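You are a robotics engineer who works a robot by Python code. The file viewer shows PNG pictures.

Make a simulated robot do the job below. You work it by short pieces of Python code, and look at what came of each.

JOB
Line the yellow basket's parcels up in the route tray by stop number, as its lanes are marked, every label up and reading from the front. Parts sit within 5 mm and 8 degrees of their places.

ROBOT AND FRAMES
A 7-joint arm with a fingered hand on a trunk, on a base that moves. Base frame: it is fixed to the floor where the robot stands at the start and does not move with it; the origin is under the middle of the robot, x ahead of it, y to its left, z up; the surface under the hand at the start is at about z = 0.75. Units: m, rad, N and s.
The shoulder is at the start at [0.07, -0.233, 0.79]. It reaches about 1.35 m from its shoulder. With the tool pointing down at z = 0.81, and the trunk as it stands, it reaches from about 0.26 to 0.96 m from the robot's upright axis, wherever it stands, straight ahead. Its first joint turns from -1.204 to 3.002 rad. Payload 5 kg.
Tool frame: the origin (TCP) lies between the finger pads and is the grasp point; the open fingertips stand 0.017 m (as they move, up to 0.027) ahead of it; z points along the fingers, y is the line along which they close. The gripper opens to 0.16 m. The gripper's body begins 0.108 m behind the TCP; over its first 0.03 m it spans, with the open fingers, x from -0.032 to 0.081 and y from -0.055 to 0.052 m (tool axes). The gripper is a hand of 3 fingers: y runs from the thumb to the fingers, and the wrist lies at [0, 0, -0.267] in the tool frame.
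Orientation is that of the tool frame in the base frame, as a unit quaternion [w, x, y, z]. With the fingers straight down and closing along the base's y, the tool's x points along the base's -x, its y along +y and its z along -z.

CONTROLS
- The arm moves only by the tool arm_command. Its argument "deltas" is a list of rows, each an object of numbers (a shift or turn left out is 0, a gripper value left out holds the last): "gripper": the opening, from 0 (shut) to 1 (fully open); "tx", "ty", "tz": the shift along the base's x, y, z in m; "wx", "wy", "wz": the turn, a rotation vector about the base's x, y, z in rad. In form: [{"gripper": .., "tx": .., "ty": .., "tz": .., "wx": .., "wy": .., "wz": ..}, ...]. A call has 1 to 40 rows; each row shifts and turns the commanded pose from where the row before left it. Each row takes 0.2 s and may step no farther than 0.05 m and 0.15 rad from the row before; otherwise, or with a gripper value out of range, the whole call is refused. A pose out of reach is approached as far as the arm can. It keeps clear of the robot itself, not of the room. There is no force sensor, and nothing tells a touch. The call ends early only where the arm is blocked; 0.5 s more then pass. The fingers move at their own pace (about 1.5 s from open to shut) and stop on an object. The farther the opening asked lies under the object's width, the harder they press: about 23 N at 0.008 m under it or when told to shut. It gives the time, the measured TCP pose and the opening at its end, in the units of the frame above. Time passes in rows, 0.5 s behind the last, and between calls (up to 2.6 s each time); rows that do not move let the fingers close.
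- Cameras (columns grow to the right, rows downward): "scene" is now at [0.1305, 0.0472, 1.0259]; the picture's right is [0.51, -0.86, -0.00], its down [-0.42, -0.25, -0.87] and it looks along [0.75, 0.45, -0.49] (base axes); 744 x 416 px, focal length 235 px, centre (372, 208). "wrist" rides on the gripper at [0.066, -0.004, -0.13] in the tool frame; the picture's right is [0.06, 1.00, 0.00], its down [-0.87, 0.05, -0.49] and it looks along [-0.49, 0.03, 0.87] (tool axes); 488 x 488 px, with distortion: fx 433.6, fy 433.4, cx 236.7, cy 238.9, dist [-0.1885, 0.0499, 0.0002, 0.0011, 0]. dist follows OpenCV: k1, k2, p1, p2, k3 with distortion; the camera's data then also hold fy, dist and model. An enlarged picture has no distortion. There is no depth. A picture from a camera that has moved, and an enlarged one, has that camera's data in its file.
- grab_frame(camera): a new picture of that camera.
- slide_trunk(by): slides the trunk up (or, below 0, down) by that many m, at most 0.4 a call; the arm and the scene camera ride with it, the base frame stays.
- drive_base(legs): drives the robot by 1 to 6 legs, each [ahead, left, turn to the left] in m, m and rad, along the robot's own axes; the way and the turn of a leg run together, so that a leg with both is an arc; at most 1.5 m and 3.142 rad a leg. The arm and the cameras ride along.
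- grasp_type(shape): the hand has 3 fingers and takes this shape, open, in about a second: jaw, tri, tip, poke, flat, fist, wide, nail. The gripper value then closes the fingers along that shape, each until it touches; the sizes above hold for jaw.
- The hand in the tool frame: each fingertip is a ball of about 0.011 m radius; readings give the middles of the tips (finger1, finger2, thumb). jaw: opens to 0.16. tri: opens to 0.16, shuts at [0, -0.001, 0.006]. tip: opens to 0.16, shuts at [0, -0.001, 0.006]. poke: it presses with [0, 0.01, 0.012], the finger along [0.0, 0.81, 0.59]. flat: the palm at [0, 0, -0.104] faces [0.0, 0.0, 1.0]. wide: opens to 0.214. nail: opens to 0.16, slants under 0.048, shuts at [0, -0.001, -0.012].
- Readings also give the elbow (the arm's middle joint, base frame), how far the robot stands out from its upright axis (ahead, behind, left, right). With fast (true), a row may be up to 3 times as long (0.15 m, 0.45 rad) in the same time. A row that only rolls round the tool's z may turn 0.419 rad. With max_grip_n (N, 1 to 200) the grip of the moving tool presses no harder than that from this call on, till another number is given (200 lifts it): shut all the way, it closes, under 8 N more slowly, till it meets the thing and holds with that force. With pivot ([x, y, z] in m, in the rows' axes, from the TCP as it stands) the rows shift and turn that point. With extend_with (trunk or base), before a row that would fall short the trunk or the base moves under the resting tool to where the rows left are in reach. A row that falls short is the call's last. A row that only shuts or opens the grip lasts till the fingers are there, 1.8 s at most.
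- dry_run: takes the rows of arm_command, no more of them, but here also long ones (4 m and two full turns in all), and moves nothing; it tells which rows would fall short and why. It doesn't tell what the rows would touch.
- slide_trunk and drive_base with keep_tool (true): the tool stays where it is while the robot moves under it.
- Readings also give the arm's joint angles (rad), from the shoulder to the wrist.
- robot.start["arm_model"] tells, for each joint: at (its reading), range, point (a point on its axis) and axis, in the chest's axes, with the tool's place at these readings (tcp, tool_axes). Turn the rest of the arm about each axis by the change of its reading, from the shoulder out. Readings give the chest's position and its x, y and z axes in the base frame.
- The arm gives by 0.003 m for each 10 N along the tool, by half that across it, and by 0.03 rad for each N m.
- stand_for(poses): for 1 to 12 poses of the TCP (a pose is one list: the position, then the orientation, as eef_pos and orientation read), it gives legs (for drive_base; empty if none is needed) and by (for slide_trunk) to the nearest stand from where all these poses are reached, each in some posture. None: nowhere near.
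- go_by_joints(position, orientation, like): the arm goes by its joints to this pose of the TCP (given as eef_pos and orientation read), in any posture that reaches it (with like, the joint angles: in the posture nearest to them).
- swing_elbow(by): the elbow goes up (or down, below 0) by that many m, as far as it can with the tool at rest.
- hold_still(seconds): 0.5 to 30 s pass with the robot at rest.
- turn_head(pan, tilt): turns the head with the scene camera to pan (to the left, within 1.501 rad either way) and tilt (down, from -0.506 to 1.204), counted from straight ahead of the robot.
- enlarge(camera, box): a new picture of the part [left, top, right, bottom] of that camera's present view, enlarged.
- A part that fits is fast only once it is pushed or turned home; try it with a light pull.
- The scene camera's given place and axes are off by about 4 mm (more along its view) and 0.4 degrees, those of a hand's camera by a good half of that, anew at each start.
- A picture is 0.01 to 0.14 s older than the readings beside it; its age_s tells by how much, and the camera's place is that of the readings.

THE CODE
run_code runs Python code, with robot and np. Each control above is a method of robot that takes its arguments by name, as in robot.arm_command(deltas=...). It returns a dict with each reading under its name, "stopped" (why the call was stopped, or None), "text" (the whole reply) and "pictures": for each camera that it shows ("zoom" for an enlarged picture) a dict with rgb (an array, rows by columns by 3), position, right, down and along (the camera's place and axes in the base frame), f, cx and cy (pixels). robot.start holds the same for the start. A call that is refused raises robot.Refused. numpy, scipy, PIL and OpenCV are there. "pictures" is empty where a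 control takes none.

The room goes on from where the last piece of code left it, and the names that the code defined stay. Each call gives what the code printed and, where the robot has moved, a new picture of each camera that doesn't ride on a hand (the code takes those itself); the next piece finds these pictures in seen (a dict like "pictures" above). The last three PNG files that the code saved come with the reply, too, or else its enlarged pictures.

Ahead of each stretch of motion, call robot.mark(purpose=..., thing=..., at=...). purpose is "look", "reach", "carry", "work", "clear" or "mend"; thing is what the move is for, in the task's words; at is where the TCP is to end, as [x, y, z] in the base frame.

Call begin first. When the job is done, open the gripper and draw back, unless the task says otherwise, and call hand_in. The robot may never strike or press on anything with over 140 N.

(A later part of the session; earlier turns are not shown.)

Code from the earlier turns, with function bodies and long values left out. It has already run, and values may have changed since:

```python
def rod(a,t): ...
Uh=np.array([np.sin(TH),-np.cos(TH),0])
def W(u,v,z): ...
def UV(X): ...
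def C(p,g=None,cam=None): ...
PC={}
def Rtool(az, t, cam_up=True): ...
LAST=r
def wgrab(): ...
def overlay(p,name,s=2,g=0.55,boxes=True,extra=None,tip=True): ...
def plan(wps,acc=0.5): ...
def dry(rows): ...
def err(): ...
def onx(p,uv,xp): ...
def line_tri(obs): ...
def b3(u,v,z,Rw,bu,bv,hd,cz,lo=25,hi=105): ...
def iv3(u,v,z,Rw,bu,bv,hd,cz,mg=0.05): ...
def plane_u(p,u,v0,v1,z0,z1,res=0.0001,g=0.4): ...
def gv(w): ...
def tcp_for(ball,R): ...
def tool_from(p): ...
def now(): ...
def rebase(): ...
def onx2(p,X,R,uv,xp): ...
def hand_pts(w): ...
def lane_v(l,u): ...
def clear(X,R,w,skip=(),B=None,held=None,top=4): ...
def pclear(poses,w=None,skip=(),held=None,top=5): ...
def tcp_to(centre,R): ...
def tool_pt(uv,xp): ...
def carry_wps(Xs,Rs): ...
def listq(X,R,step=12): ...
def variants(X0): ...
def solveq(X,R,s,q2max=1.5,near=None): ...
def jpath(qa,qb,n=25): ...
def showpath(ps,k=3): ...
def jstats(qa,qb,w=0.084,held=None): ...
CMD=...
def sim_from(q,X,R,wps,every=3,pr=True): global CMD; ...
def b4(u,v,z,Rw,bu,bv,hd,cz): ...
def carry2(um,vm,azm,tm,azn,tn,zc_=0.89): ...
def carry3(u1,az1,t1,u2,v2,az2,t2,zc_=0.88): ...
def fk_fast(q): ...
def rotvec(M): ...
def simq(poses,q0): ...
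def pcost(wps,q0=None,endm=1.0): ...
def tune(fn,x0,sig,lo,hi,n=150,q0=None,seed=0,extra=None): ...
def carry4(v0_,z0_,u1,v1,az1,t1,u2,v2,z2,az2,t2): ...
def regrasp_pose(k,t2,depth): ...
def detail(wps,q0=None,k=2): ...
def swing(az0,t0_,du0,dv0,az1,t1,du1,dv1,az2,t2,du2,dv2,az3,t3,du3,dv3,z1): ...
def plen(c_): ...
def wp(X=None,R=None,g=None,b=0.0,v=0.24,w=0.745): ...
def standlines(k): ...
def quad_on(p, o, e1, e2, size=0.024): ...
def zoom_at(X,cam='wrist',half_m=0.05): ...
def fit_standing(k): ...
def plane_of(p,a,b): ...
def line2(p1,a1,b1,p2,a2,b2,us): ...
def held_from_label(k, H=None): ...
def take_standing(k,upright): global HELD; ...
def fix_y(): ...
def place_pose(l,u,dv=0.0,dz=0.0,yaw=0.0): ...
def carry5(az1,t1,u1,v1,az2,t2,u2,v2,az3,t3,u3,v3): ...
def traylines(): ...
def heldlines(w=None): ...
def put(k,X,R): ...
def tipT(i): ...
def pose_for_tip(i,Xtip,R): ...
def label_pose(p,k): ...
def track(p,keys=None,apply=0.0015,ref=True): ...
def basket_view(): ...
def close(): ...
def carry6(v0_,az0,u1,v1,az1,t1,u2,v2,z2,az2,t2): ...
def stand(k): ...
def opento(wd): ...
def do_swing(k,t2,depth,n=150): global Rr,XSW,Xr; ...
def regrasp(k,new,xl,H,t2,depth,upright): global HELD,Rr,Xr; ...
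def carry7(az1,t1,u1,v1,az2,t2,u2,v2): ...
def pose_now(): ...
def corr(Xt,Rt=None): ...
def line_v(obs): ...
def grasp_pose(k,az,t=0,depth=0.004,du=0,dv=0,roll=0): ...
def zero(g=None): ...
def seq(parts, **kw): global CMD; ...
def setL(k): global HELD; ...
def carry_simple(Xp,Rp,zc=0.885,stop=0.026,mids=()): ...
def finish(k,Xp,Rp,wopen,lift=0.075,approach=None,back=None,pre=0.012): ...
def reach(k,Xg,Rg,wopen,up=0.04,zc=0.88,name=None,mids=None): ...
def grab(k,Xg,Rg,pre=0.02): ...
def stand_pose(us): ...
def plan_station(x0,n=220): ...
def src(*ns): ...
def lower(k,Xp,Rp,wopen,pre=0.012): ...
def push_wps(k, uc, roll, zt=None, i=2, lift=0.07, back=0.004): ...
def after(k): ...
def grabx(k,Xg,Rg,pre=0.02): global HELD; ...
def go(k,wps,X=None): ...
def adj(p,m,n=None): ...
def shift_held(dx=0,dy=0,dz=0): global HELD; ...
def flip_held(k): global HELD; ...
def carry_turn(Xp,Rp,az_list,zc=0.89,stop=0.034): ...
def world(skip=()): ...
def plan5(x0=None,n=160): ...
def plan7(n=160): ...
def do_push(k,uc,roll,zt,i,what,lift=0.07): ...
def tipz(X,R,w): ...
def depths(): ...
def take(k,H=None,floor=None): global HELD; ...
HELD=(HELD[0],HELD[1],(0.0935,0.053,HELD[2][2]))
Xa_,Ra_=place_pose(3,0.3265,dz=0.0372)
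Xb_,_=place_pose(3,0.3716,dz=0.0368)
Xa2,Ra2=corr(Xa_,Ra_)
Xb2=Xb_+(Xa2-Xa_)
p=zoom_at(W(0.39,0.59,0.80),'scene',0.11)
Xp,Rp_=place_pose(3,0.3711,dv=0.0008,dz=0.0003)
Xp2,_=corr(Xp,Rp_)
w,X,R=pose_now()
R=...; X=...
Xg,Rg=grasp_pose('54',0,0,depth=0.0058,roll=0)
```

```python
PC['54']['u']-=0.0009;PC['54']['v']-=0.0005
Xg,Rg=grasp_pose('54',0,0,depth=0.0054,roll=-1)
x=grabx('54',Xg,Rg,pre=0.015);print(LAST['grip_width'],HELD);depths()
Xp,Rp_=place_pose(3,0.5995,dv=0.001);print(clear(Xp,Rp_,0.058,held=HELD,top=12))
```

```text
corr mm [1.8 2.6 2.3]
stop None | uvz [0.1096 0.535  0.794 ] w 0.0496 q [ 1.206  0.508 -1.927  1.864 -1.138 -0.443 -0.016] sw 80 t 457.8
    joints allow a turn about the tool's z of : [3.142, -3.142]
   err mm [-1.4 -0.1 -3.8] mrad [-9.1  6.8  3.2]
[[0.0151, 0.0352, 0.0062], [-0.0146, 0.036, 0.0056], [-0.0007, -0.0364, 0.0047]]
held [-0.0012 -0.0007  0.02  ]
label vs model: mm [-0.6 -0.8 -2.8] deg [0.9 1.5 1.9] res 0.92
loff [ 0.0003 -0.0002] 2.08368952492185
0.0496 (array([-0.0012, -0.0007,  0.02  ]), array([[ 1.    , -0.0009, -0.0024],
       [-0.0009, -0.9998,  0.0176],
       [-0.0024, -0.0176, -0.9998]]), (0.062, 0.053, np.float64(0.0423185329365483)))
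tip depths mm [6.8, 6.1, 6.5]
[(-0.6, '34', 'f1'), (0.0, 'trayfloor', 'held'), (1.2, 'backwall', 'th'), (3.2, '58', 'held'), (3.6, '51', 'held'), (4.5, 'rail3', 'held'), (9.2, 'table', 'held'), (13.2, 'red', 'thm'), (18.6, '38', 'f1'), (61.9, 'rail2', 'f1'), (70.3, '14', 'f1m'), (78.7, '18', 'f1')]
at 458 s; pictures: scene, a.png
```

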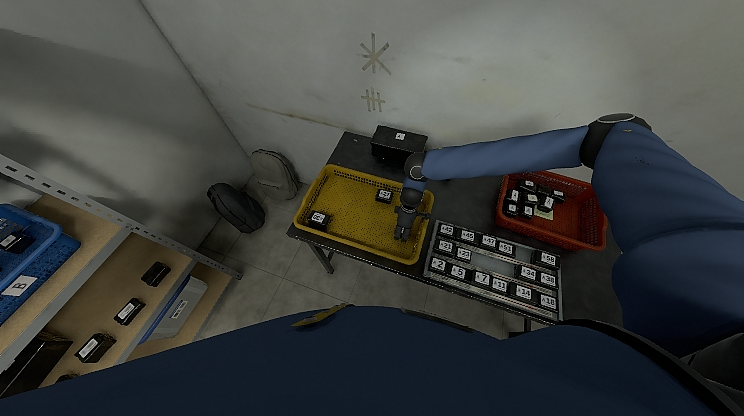

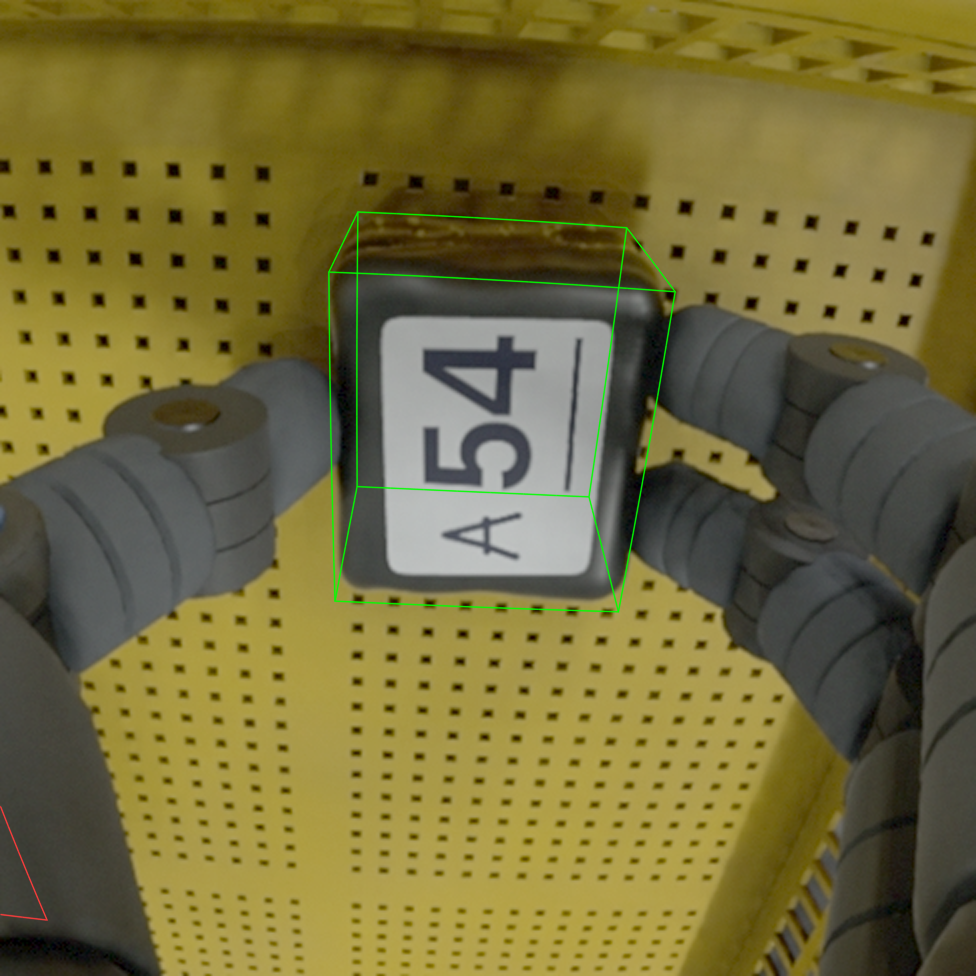

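```python
shift_held(dz=-0.0012,dx=-0.0003);HELD=(HELD[0],HELD[1],(0.0605,0.053,0.0413));PC['54'].update(L=0.0605,H=0.0413)
Xp,Rp_=place_pose(3,0.5993,dv=0.0008)
w=go('54',carry_simple(Xp,Rp_,zc=0.892,stop=0.049));print(LAST['grip_width'])
```

```text
(np.float64(1.7148642788401254), 17, np.float64(0.10041643691907604), np.float64(0.000281529193687364), array([ 1.2988,  1.3732, -1.9904,  1.9246, -0.9412, -0.2628, -0.8326])) [(7.1, '58', 'held', 13), (21.3, '51', 'held', 13), (25.7, 'red', 'thm', 13), (27.1, 'backwall', 'held', 13), (28.0, 'hR', 'held', 2)]
stop None | uvz [0.6009 0.5912 0.8482] w 0.0498 q [ 1.255  1.367 -1.941  1.922 -0.955 -0.267 -0.833] sw 63 t 461.7
    joints allow a turn about the tool's z of : [3.84, -2.094]
   err mm [ 0.1 -1.1 -2.8] mrad [-7.   4.5  5.2]
   settled err mm [ 1.  -1.8 -2.7] mrad [-4.5  1.2  6. ]
label vs model: mm [ 0.5 -0.4  0.6] deg [ 1.  -0.1  2.1] res 0.2
held centre [0.6003 0.5907 0.8271]
0.0498
at 462 s; pictures: scene, a.png
```

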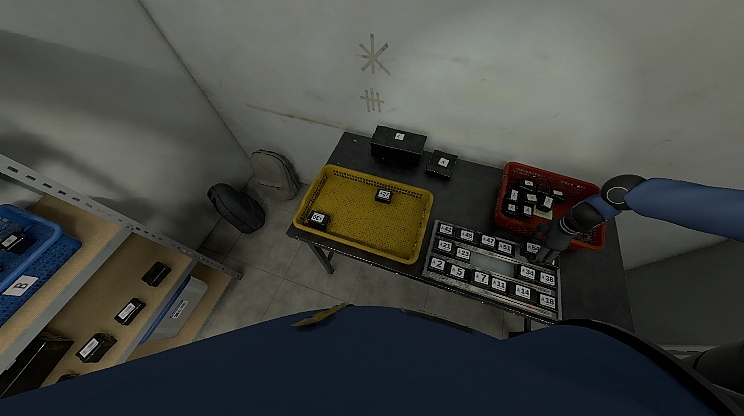

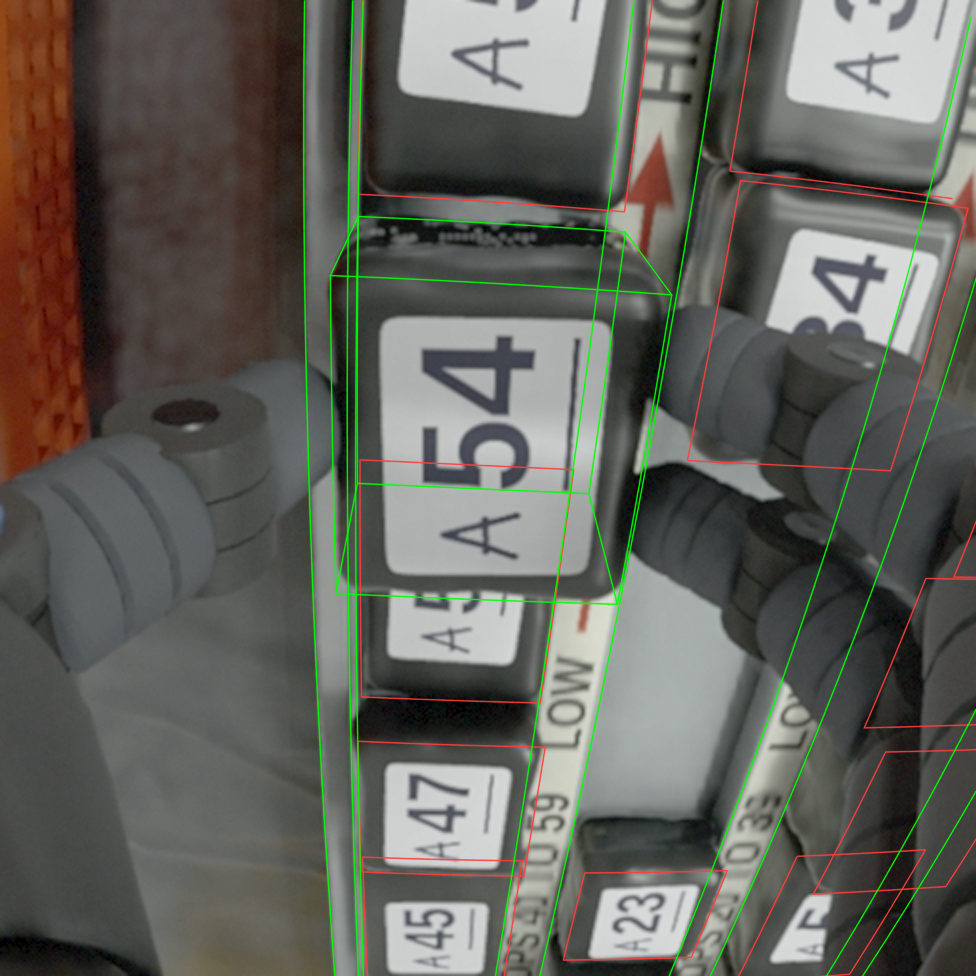

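```python
Xp,Rp_=place_pose(3,0.5993,dv=0.0007,dz=0.0005)
finish('54',Xp,Rp_,0.058,lift=0.075)
```

```text
corr mm [-0.8  1.6  2.7]
stop None | uvz [0.6003 0.5926 0.8035] w 0.0496 q [ 1.222  1.318 -2.     1.862 -0.852 -0.279 -0.848] sw 58 t 463.3
    joints allow a turn about the tool's z of : [3.84, -2.094]
   err mm [ 0.4 -1.2 -1.8] mrad [-0.7  5.1  2.8]
[[0.0151, 0.0352, 0.0062], [-0.0146, 0.036, 0.0056], [-0.0007, -0.0364, 0.0047]]
54 put at [0.5999 0.5913 0.7825] yaw 0.2
stop None | uvz [0.5989 0.5926 0.8762] w 0.057 q [ 1.297  1.396 -1.927  1.963 -1.007 -0.262 -0.806] sw 65 t 465.6
    joints allow a turn about the tool's z of : [3.84, -2.094]
   err mm [-1.1 -1.3 -4.1] mrad [-4.4  3.5  4.6]
[[0.0151, 0.0383, 0.0063], [-0.0148, 0.0399, 0.006], [0.0004, -0.0404, 0.0054]]
   settled err mm [ 1.4 -1.7 -3.8] mrad [-3.4  4.3  3.8]
common [0. 0.] {'54': ([0.7, 0.6], np.float64(0.0))}
  moved 54
54 u 0.5703..0.6308 dv 0.1 yaw 0.2
at 466 s; pictures: scene, a.png
```

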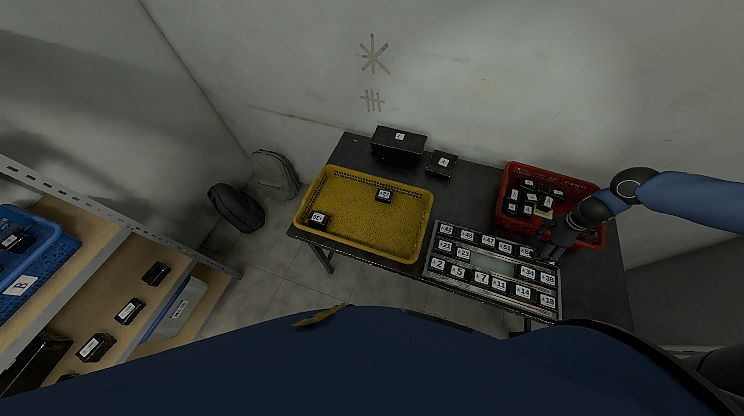

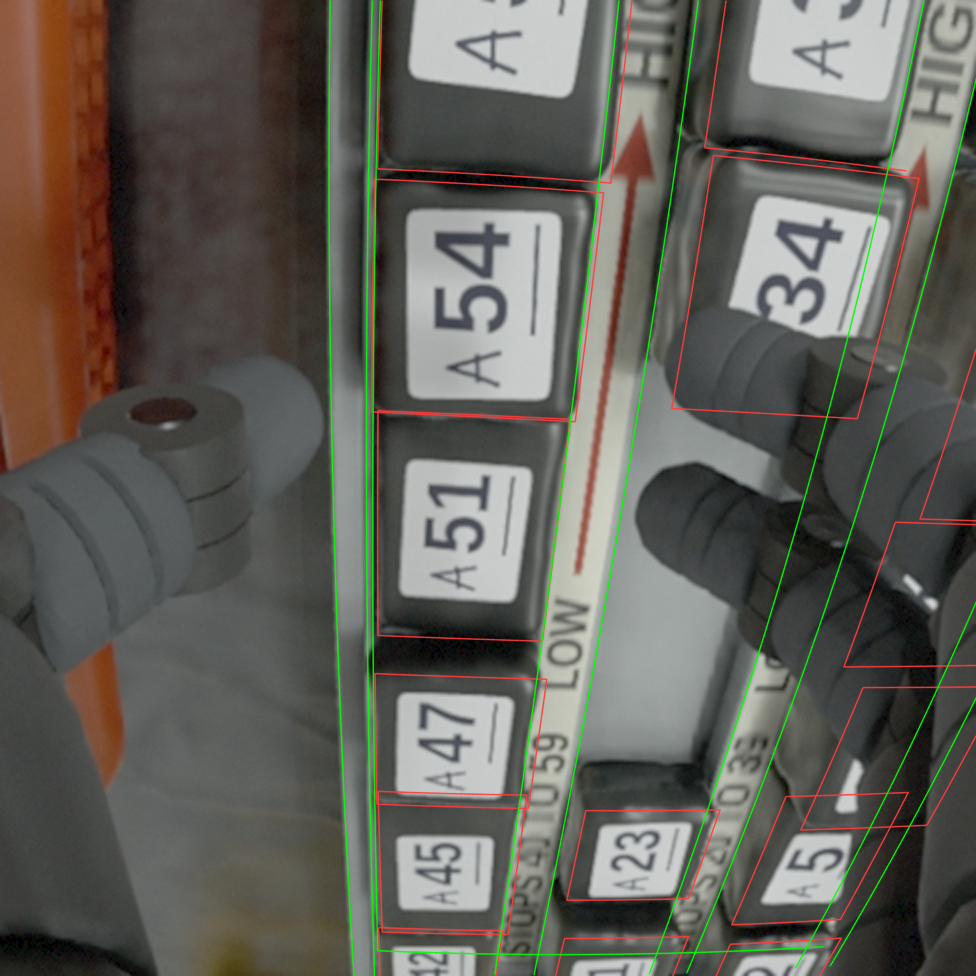

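```python
print([(b[0],np.round(b[1:],3).tolist()) for b in world() if b[0] not in PC and not b[0].startswith(('rim','w','h','rail','side','back','tray','bfl'))])
Xg,Rg=grasp_pose('27',90,0,depth=0.008);print(clear(Xg,Rg,0.09,top=6))
o=reach('27',Xg,Rg,0.09,up=0.042,zc=0.878)
```

```text
[('bigbox', [-0.04, 0.94, 0.74, 0.14, 0.08, 0.15, 0.0]), ('smallbox', [0.19, 0.93, 0.74, 0.07, 0.08, 0.07, 0.0]), ('red', [0.68, 0.815, 0.74, 0.235, 0.146, 0.116, -0.08]), ('table', [0.31, 0.7, 0.7, 0.68, 0.33, 0.051, 0.0])]
[(6.8, '27', 'th'), (15.4, 'bfloor', 'f1'), (18.9, 'table', 'f1'), (22.0, 'wB', 'f1'), (23.7, 'rimB', 'f1'), (99.5, 'bigbox', 'cam')]
(np.float64(1.713924719622869), 17, np.float64(0.10267954023951598), np.float64(0.00018710535251645954), array([ 1.3348,  0.2782, -1.9419,  1.4897, -1.1236, -0.1951, -1.6861])) [(17.1, 'red', 'th', 3), (27.4, '27', 'th', 16), (31.8, 'rimB', 'f1', 16), (40.8, 'hR', 'f2', 10), (40.8, 'wB', 'f1', 16)]
stop None | uvz [-0.0194  0.6728  0.8257] w 0.0898 q [ 1.351  0.274 -1.969  1.496 -1.108 -0.176 -1.677] sw 75 t 469.4
    joints allow a turn about the tool's z of : [4.887, -1.571]
   err mm [-2.3 -2.  -3.2] mrad [-9.2 -7.2  5.3]
[[ 0.0351  0.6896  0.8202]
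 [ 0.0366  0.6598  0.8205]
 [-0.0761  0.6706  0.8207]]
   settled err mm [-0.8 -1.3 -3.2] mrad [-8.4 -7.1  3.9]
common [-0. -0.] {'27': ([-0.3, -0.2], np.float64(0.2))}
at 469 s; pictures: scene, a.png
```

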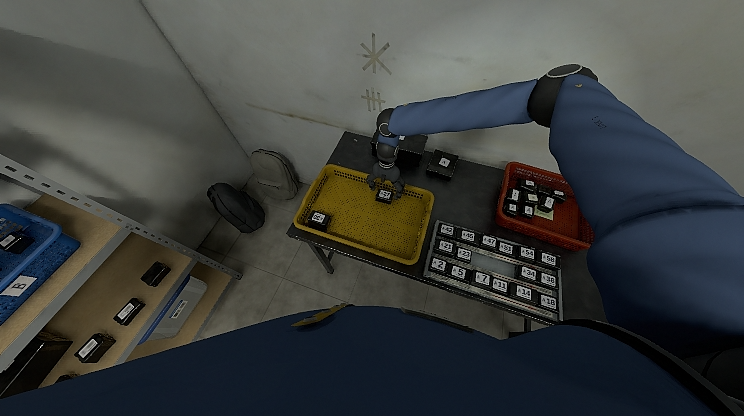

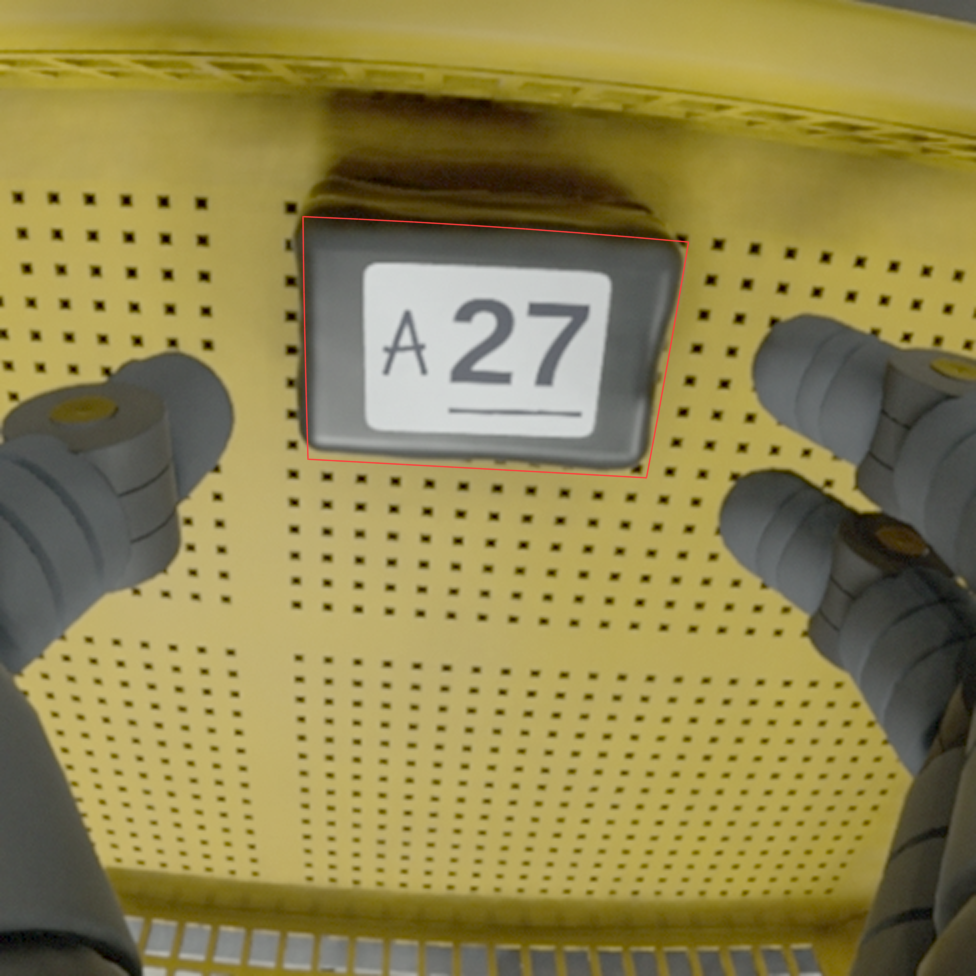

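```python
PC['27']['u']-=0.0006
Xg,Rg=grasp_pose('27',90,0,depth=0.008)
grab('27',Xg,Rg);print(LAST['grip_width'],HELD,PC['27']['loff']);depths()
assert 0.068<LAST['grip_width']<0.078
L=PC['27']['L'];Xp,Rp_=place_pose(2,0.3995+0.029+L/2);print(clear(Xp,Rp_,L+0.006,held=HELD,top=7))
w=go('27',carry_simple(Xp,Rp_,zc=0.888,stop=0.035));print(LAST['grip_width'])
```

```text
corr mm [1.1 1.4 3.2]
stop None | uvz [-0.0182  0.676   0.7864] w 0.0727 q [ 1.307  0.26  -1.988  1.443 -1.059 -0.204 -1.714] sw 75 t 472.1
    joints allow a turn about the tool's z of : [4.887, -1.571]
   err mm [-1.6 -0.2 -3.7] mrad [-3.  -9.3  7.8]
[[0.0143, 0.0471, 0.0055], [-0.0148, 0.0472, 0.0056], [0.0007, -0.048, 0.0047]]
held [-0.0016 -0.0004  0.0145]
label vs model: mm [ 0.3  2.4 -0.1] deg [-0.6  1.4  0.7] res 0.73
0.0727 (array([-0.0016, -0.0004,  0.0145]), array([[-0.0007,  1.    ,  0.0055],
       [ 1.    ,  0.0007,  0.0012],
       [ 0.0012,  0.0055, -1.    ]]), (0.0767, 0.053, np.float64(0.036424071380751544))) [-0.0005  0.0015]
tip depths mm [9.0, 9.3, 8.4]
[(0.0, 'trayfloor', 'held'), (2.6, '23', 'th'), (3.5, 'rail2', 'held'), (3.5, 'rail3', 'held'), (9.2, 'table', 'held'), (24.7, '51', 'f1'), (25.3, '47', 'held')]
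(np.float64(1.8128482890231663), 18, np.float64(0.1018214059416025), np.float64(0.00018948237493118778), array([ 1.3323,  1.1888, -2.169 ,  2.1175, -0.8644, -0.4808, -2.1001])) [(23.8, 'rail2', 'held', 14), (23.8, 'rail3', 'held', 14), (25.3, '47', 'held', 13), (26.1, '11', 'held', 14), (27.0, '51', 'held', 14)]
stop None | uvz [0.4665 0.5119 0.823 ] w 0.0725 q [ 1.288  1.178 -2.112  2.114 -0.906 -0.49  -2.082] sw 60 t 476.2
    joints allow a turn about the tool's z of : [5.061, -0.873]
   err mm [-0.8 -0.9 -5. ] mrad [-5.5 -9.6  3.5]
   settled err mm [ 0.5 -2.2 -3.9] mrad [-4.9 -9.5  2.4]
label vs model: mm [0.2 2.1 0.7] deg [-7.6  1.   0.4] res 1.24
held centre [0.4675 0.5089 0.8095]
0.0725
at 476 s; pictures: scene, a.png
```

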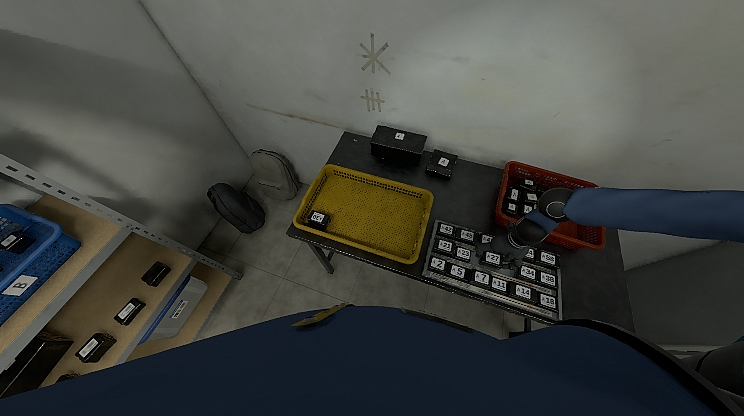

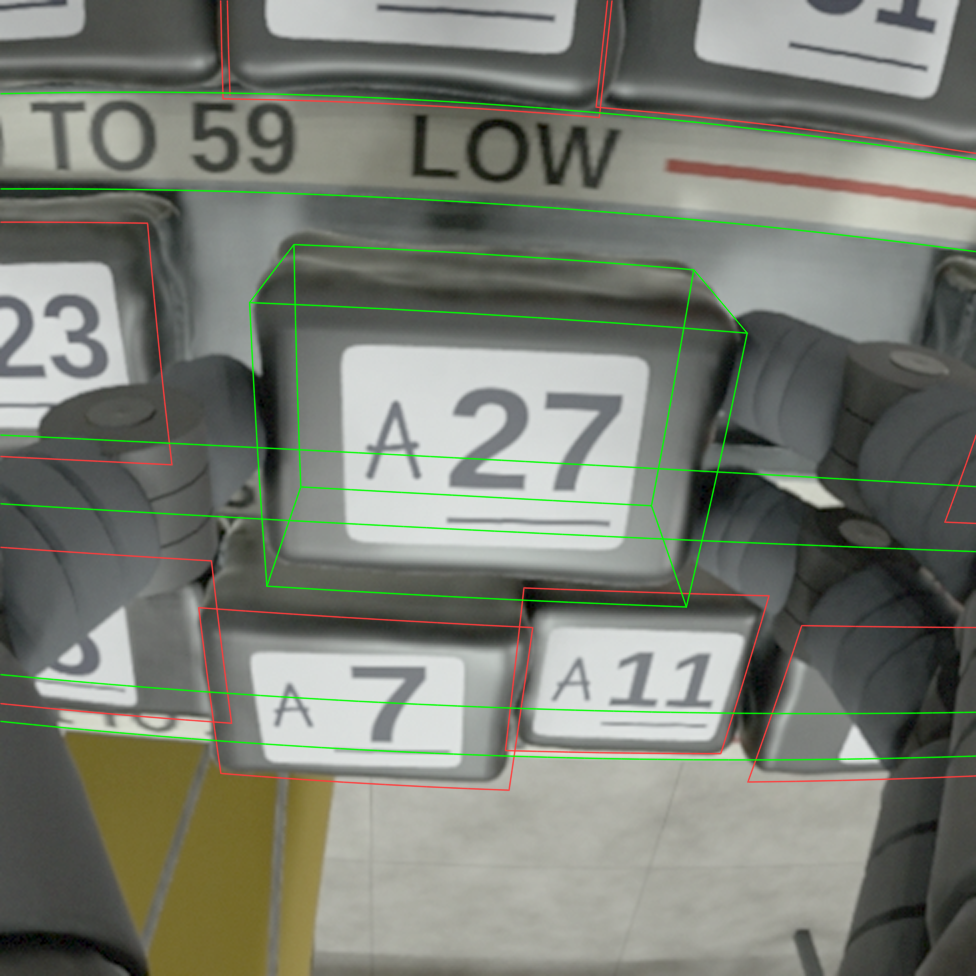

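```python
shift_held(dy=0.002);PC['27']['loff']=np.array([0.0,0.0004])
L=PC['27']['L'];Xp,Rp_=place_pose(2,0.3995+0.0295+L/2)
lower('27',Xp,Rp_,L+0.006)
do_push('27',0.3992+L/2,10,0.788,0,'slide it up to parcel 23',lift=0.075)
```

```text
corr mm [-0.2  1.9  4.1]
stop None | uvz [0.4668 0.5118 0.7921] w 0.0725 q [ 1.236  1.159 -2.114  2.065 -0.831 -0.499 -2.133] sw 58 t 477.3
    joints allow a turn about the tool's z of : [5.236, -0.873]
   err mm [-0.7 -1.  -5. ] mrad [-4.3 -8.8  5.5]
[[0.0143, 0.0471, 0.0055], [-0.0148, 0.0472, 0.0056], [-0.0002, -0.0481, 0.0051]]
27 put at [0.4671 0.5115 0.7774] yaw 0.4
stop None | uvz [0.4669 0.5116 0.7924] w 0.0827 q [ 1.236  1.161 -2.114  2.065 -0.831 -0.499 -2.133] sw 58 t 478.4
    joints allow a turn about the tool's z of : [5.236, -0.873]
[[0.0156, 0.0527, 0.0068], [-0.0144, 0.0513, 0.0061], [-0.0001, -0.0539, 0.0046]] [[0.5195 0.5277 0.7857]
 [0.5184 0.4977 0.7862]
 [0.413  0.5111 0.7878]]
[(4.6, '23', 'th', 0), (9.4, 'rail2', 'f2', 0), (10.2, 'rail3', 'f1', 0), (15.0, 'trayfloor', 'f2', 0), (23.5, '11', 'f2', 0)] (np.float64(1.1211317489467834), 11, np.float64(0.09862874679559175), np.float64(0.00019989802318832575), array([ 1.3261,  1.316 , -2.0537,  2.1962, -0.8149, -0.3634, -2.1861]))
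[[(2.9, '27', 'th')], [(3.0, '27', 'f2')], [(-0.9, '27', 'f2')], [(-10.7, '27', 'f2')]]
stop None | uvz [0.4354 0.5111 0.8036] w 0.083 q [ 1.215  1.223 -2.093  2.077 -0.667 -0.391 -2.258] sw 57 t 480.1
    joints allow a turn about the tool's z of : [5.236, -0.698]
   err mm [-0.8 -1.5 -5.4] mrad [-4.2 -6.3  6.1]
[[0.0156, 0.0527, 0.0068], [-0.0155, 0.0519, 0.0064], [-0.0001, -0.0539, 0.0046]]
   settled err mm [ 0.8 -1.4 -4.2] mrad [-3.8 -9.   6.2]
pusher [0.4875 0.5117 0.7892]
stop None | uvz [0.4377 0.512  0.8804] w 0.083 q [ 1.3    1.309 -2.03   2.19  -0.822 -0.368 -2.19 ] sw 63 t 481.6
    joints allow a turn about the tool's z of : [5.236, -0.698]
   err mm [-2.6 -0.6 -3.6] mrad [-2.2 -7.1  7.8]
[[0.0156, 0.0527, 0.0068], [-0.0155, 0.0519, 0.0064], [-0.0001, -0.0539, 0.0046]]
   settled err mm [-0.4 -0.5 -3.7] mrad [-1.7 -6.   6.8]
common [-0.  0.] {'27': ([-0.9, 0.8], np.float64(-0.4))}
  moved 27
27 u 0.3988..0.4755 dv 1.2 yaw 0.0
at 482 s; pictures: scene, b.png, a.png
```

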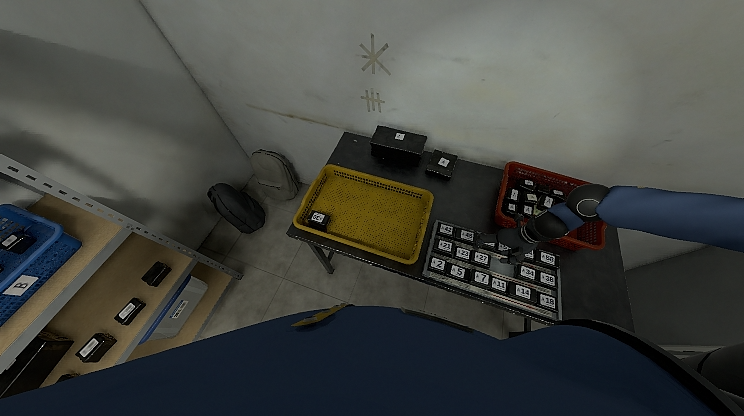

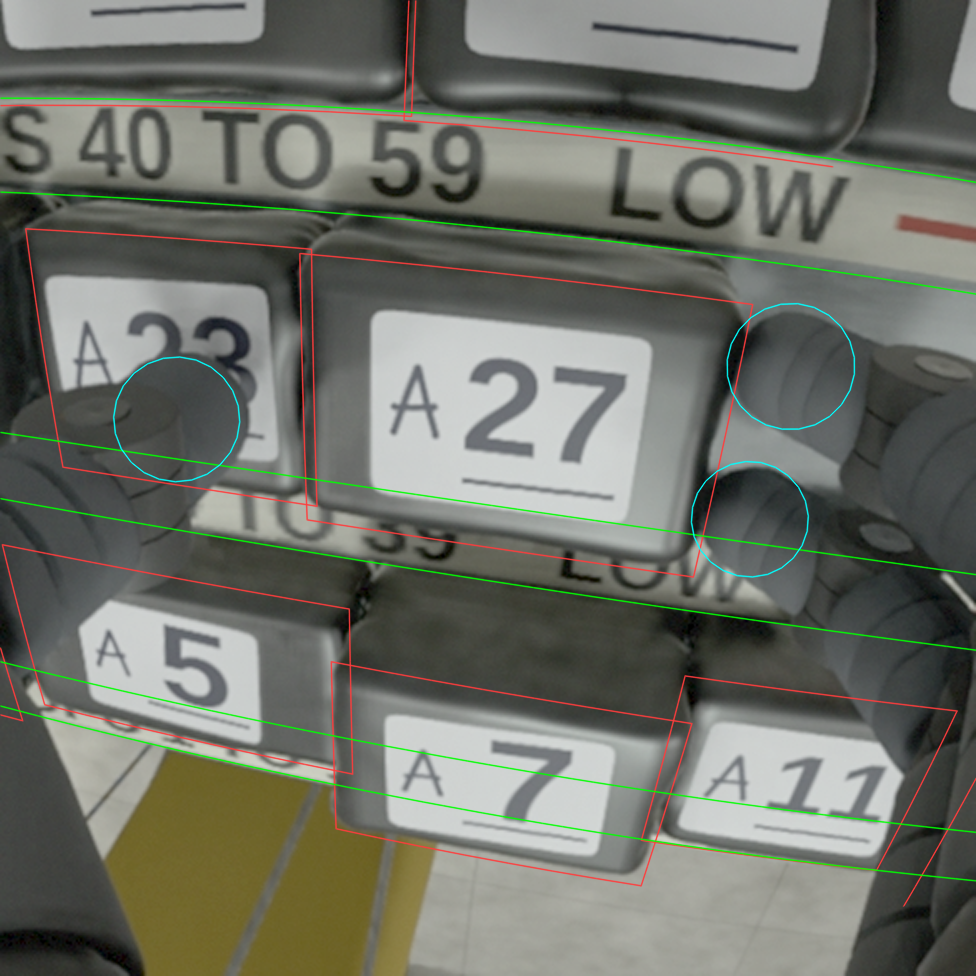

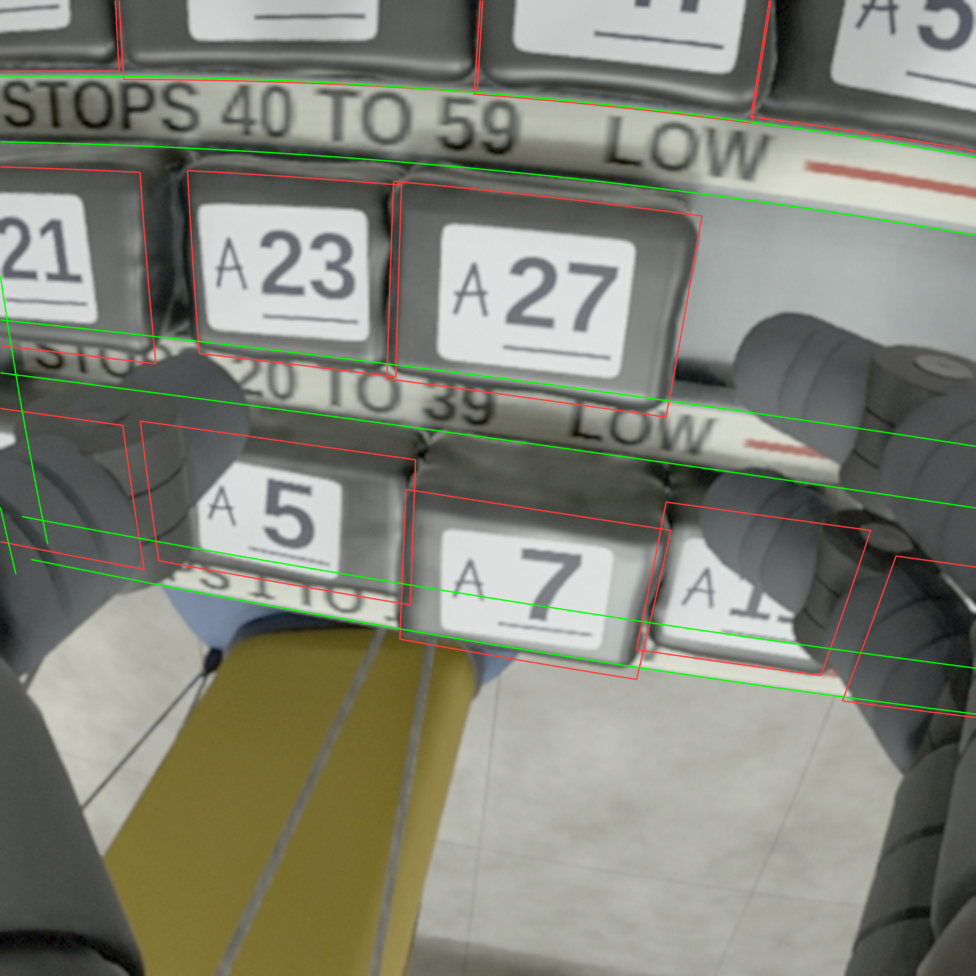

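```python
p=basket_view();print(track(p,['30'],apply=None))
for az,dep,dv,roll in [(180,0.0065,0.003,0),(180,0.0065,0.003,1.5),(180,0.007,0.003,2.5),(0,0.006,0.003,-2)]:
    Xg,Rg=grasp_pose('30',az,0,depth=dep,roll=roll,dv=dv);print(az,dep,dv,roll,clear(Xg,Rg,0.064,top=4),(PC['30']['z']-tipz(Xg,Rg,0.05)[:,2]))
Xg,Rg=grasp_pose('30',180,0,depth=0.0065,roll=0.5,dv=0.003)
u1,v1,_=UV(Xg)[0]
mids=[wp(W(0.12,0.49,0.882),Rtool(125,0),b=0.05)]
wps=mids+[wp(W(u1+0.015,v1,0.878),Rg,b=0.03),wp(Xg+[0,0,0.04],v=0.14,b=-1),wp(Xg,v=0.05)]
print(pcost(wps)[:5],dry(plan(wps)[0]));detail(wps,k=3)
```

```text
common [0. 0.] {'30': ([0.3, 0.2], np.float64(0.1))}
{'30': array([0.0003, 0.0002, 0.0022])}
180 0.0065 0.003 0 [(0.8, 'rimF', 'th'), (1.8, '30', 'th'), (4.9, 'wF', 'th'), (28.9, 'bfloor', 'f1')] [0.0065 0.0065 0.0065]
180 0.0065 0.003 1.5 [(1.8, '30', 'th'), (2.0, 'rimF', 'th'), (5.7, 'wF', 'th'), (27.7, 'bfloor', 'f1')] [0.0074 0.0074 0.0056]
180 0.007 0.003 2.5 [(1.8, '30', 'th'), (2.3, 'rimF', 'th'), (5.9, 'wF', 'th'), (26.5, 'bfloor', 'f1')] [0.0086 0.0086 0.0054]
0 0.006 0.003 -2 [(-1.9, 'rimF', 'f1'), (2.2, '30', 'f2'), (6.0, 'wF', 'f1'), (27.9, 'bfloor', 'th')] [0.0047 0.0047 0.0072]
(np.float64(2.322793168446636), 23, np.float64(0.12958471057778276), np.float64(0.00014333273846659937), array([ 1.2867, -0.1932, -2.0391,  1.3345, -1.1118, -0.1709, -2.871 ])) None
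0 [0.43 0.51 0.88] [-0.18  0.01 -0.98] [ 1.3   1.3  -2.03  2.2  -0.83 -0.38 -2.18] 64 0.000
3 [0.31 0.5  0.88] [-0.11 -0.01 -0.99] [ 1.32  1.   -2.02  2.22 -0.97 -0.46 -2.05] 70 0.000
6 [0.18 0.49 0.88] [-0.03 -0.01 -1.  ] [ 1.34  0.64 -2.    2.14 -1.14 -0.45 -1.94] 75 0.000
9 [0.04 0.48 0.88] [-0. -0. -1.] [ 1.36  0.34 -1.98  1.99 -1.21 -0.37 -2.08] 79 0.000
12 [-0.1   0.48  0.88] [-0.   -0.01 -1.  ] [ 1.37  0.1  -1.96  1.77 -1.21 -0.28 -2.4 ] 80 0.000
15 [-0.23  0.47  0.87] [-0.   -0.01 -1.  ] [ 1.37 -0.13 -1.97  1.5  -1.18 -0.16 -2.77] 79 0.000
18 [-0.25  0.47  0.84] [-0.   -0.01 -1.  ] [ 1.33 -0.18 -2.01  1.39 -1.15 -0.16 -2.83] 79 0.000
21 [-0.25  0.47  0.81] [-0.   -0.01 -1.  ] [ 1.29 -0.19 -2.03  1.35 -1.12 -0.17 -2.86] 79 0.000
22 [-0.25  0.47  0.8 ] [-0.   -0.01 -1.  ] [ 1.29 -0.19 -2.04  1.33 -1.11 -0.17 -2.87] 78 0.000
at 482 s; pictures: scene, 775_zoom.png
```

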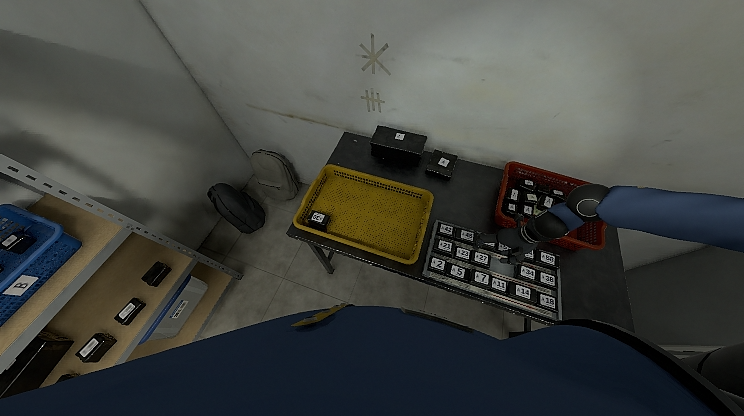

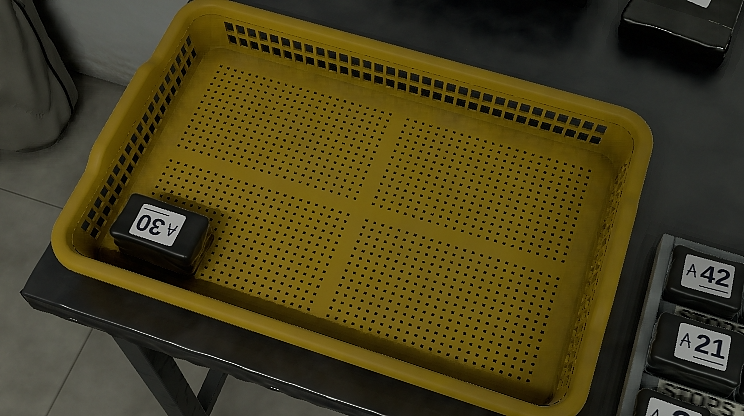

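```python
Xg,Rg=grasp_pose('30',180,0,depth=0.0068,roll=1,dv=0.003)
o=reach('30',Xg,Rg,0.0645,up=0.04,zc=0.882,mids=[wp(W(0.12,0.49,0.884),Rtool(130,0),b=0.05)]);print(LAST['fingertips'])
w=wgrab();ex=[]
for n,u,v,z,a,b,h,y in [b for b in world() if b[0] in('rimF',)]:
    P=[W(uu,v+b,z+h) for uu in np.linspace(-0.32,-0.1,10)];ex+=list(zip(P[:-1],P[1:]))
overlay(C(w,cam='w'),'a.png',tip=False,extra=ex)
```

```text
(np.float64(1.8141263311024902), 18, np.float64(0.12665150897796051), np.float64(0.0001664658336487872), array([ 1.3285, -0.1762, -1.9972,  1.3926, -1.1541, -0.1532, -2.839 ])) [(20.7, 'rimF', 'th', 17), (25.4, '30', 'th', 17), (42.0, 'wF', 'th', 17), (45.0, 'hR', 'f1', 6), (57.0, 'rimR', 'f1', 6)]
stop None | uvz [-0.2515  0.4658  0.8352] w 0.0644 q [ 1.346 -0.182 -2.023  1.407 -1.134 -0.147 -2.826] sw 77 t 486.3
    joints allow a turn about the tool's z of : [5.934, -0.349]
   err mm [-1.3  0.  -4.9] mrad [ 9.  -6.   7.7]
[[-0.2663  0.5078  0.8289]
 [-0.2363  0.5079  0.8287]
 [-0.2521  0.4218  0.8315]]
   settled err mm [-0.3 -0.8 -6.3] mrad [ 6.2 -4.3  7.6]
common [-0. -0.] {'30': ([-0.1, -0.6], np.float64(0.0))}
[[0.0154, 0.0418, 0.0059], [-0.0146, 0.0423, 0.0062], [-0.0001, -0.044, 0.0041]]
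at 486 s; pictures: scene, a.png
```

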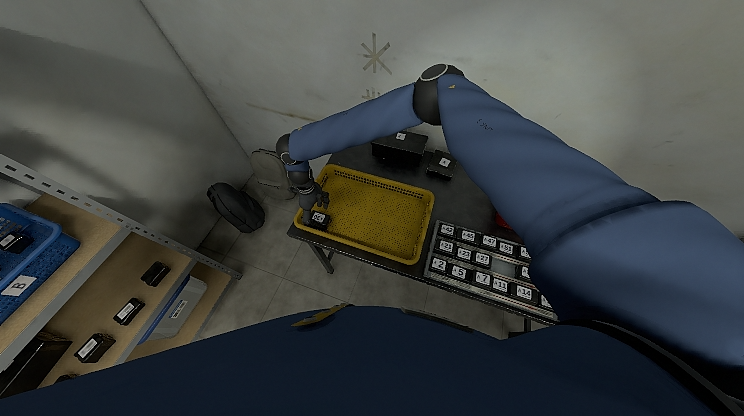

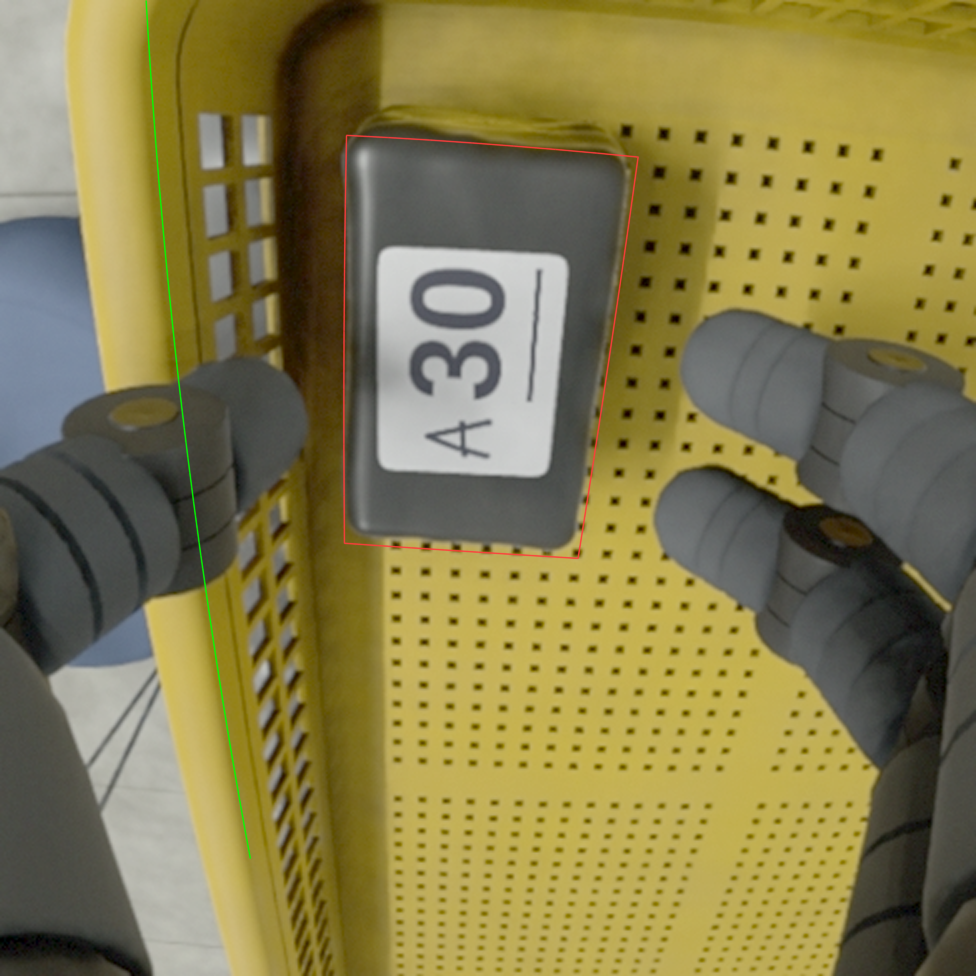

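```python
PC['30']['u']-=0.0008;PC['30']['v']-=0.0005
Xg,Rg=grasp_pose('30',180,0,depth=0.007,roll=1,dv=0.003)
x=grabx('30',Xg,Rg,pre=0.015);print(LAST['grip_width'],HELD);depths()
```

```text
corr mm [0.5 0.7 6. ]
stop None | uvz [-0.2519  0.4668  0.8006] w 0.0505 q [ 1.306 -0.187 -2.051  1.356 -1.094 -0.157 -2.855] sw 77 t 488.7
    joints allow a turn about the tool's z of : [6.109, -0.349]
   err mm [-1.3  0.8 -5.2] mrad [ 8.5 -3.2  6.3]
[[0.0148, 0.0352, 0.0057], [-0.0146, 0.035, 0.0062], [-0.0001, -0.0368, 0.0041]]
held [-0.0016 -0.0005  0.0235]
label vs model: mm [-1.3 -0.4 -0.8] deg [-1.3 -0.8  1.5] res 0.25
loff [-0.0011 -0.0008] 1.3196992004462822
0.0505 (array([-0.0016, -0.0005,  0.0235]), array([[-1.    ,  0.0004,  0.0012],
       [ 0.0004,  0.9999, -0.0165],
       [-0.0012, -0.0165, -0.9999]]), (0.09, 0.053, np.float64(0.04836706656368861)))
tip depths mm [7.0, 7.5, 4.2]
at 489 s; pictures: scene, a.png
```

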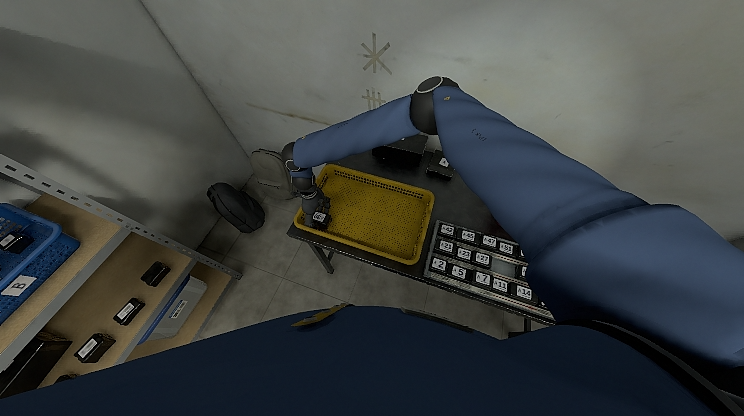

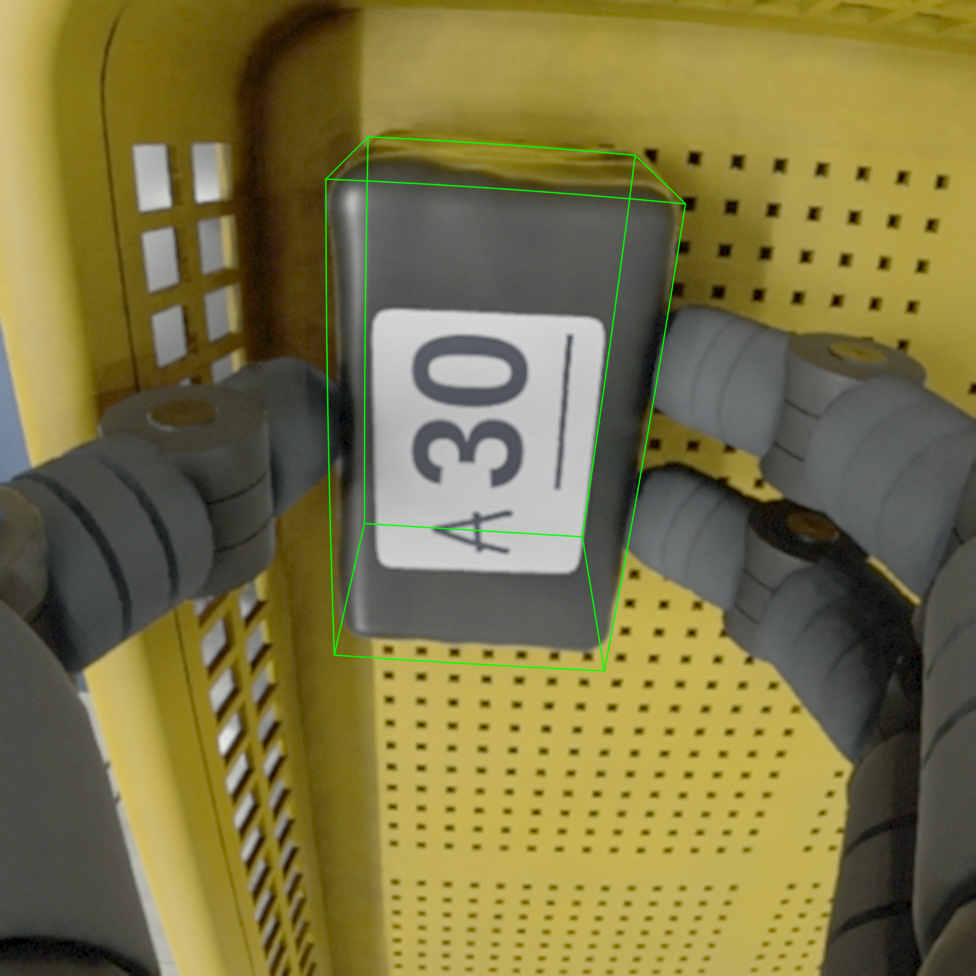

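```python
shift_held(dx=-0.0022);PC['30']['loff']=np.array([0.001,-0.0005]);HELD=(HELD[0],HELD[1],(0.0895,0.053,HELD[2][2]));PC['30']['L']=0.0895
flip_held('30')
Xp,Rp_=place_pose(2,0.5255);print(UV(Rp_.T),clear(Xp,Rp_,0.06,held=HELD,top=9))
w=go('30',carry_turn(Xp,Rp_,[90],zc=0.903,stop=0.05));print(LAST['grip_width'])
p=zoom_at(W(0.52,0.51,0.80),'scene',0.09);overlay(p,'b.png',s=2,tip=False,extra=heldlines(w))
```

```text
[[ 1.      0.0041  0.0012]
 [ 0.0041 -0.9999 -0.0165]
 [ 0.0011  0.0165 -0.9999]] [(0.0, 'trayfloor', 'held'), (0.9, '14', 'f1'), (1.8, '11', 'f1'), (3.5, 'rail2', 'held'), (3.5, 'rail3', 'held'), (4.5, '34', 'held'), (5.1, '27', 'held'), (7.0, '51', 'th'), (9.2, 'table', 'held')]
(np.float64(2.8468240976540664), 28, np.float64(0.15272992753784154), np.float64(0.00020420060218464536), array([ 1.2291,  1.3562, -1.9837,  2.1412, -0.9293, -0.4564, -0.6581])) [(13.0, '34', 'held', 24), (15.1, '27', 'held', 24), (26.3, '47', 'held', 24), (28.6, '7', 'held', 24), (28.7, '54', 'held', 24)]
stop None | uvz [0.5223 0.5115 0.8521] w 0.0504 q [ 1.25   1.333 -2.009  2.138 -0.937 -0.459 -0.635] sw 62 t 495.4
    joints allow a turn about the tool's z of : [3.665, -2.269]
   err mm [-2.6  0.9 -5.7] mrad [-9.4 -0.2  2.8]
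   settled err mm [-0.6  0.1 -5.3] mrad [-8.  -1.7  3.9]
label vs model: mm [-0.8  0.5 -1. ] deg [1.7 0.6 1.4] res 0.52
held centre [0.5249 0.5114 0.8291]
0.0504
at 495 s; pictures: scene, a.png, b.png
```

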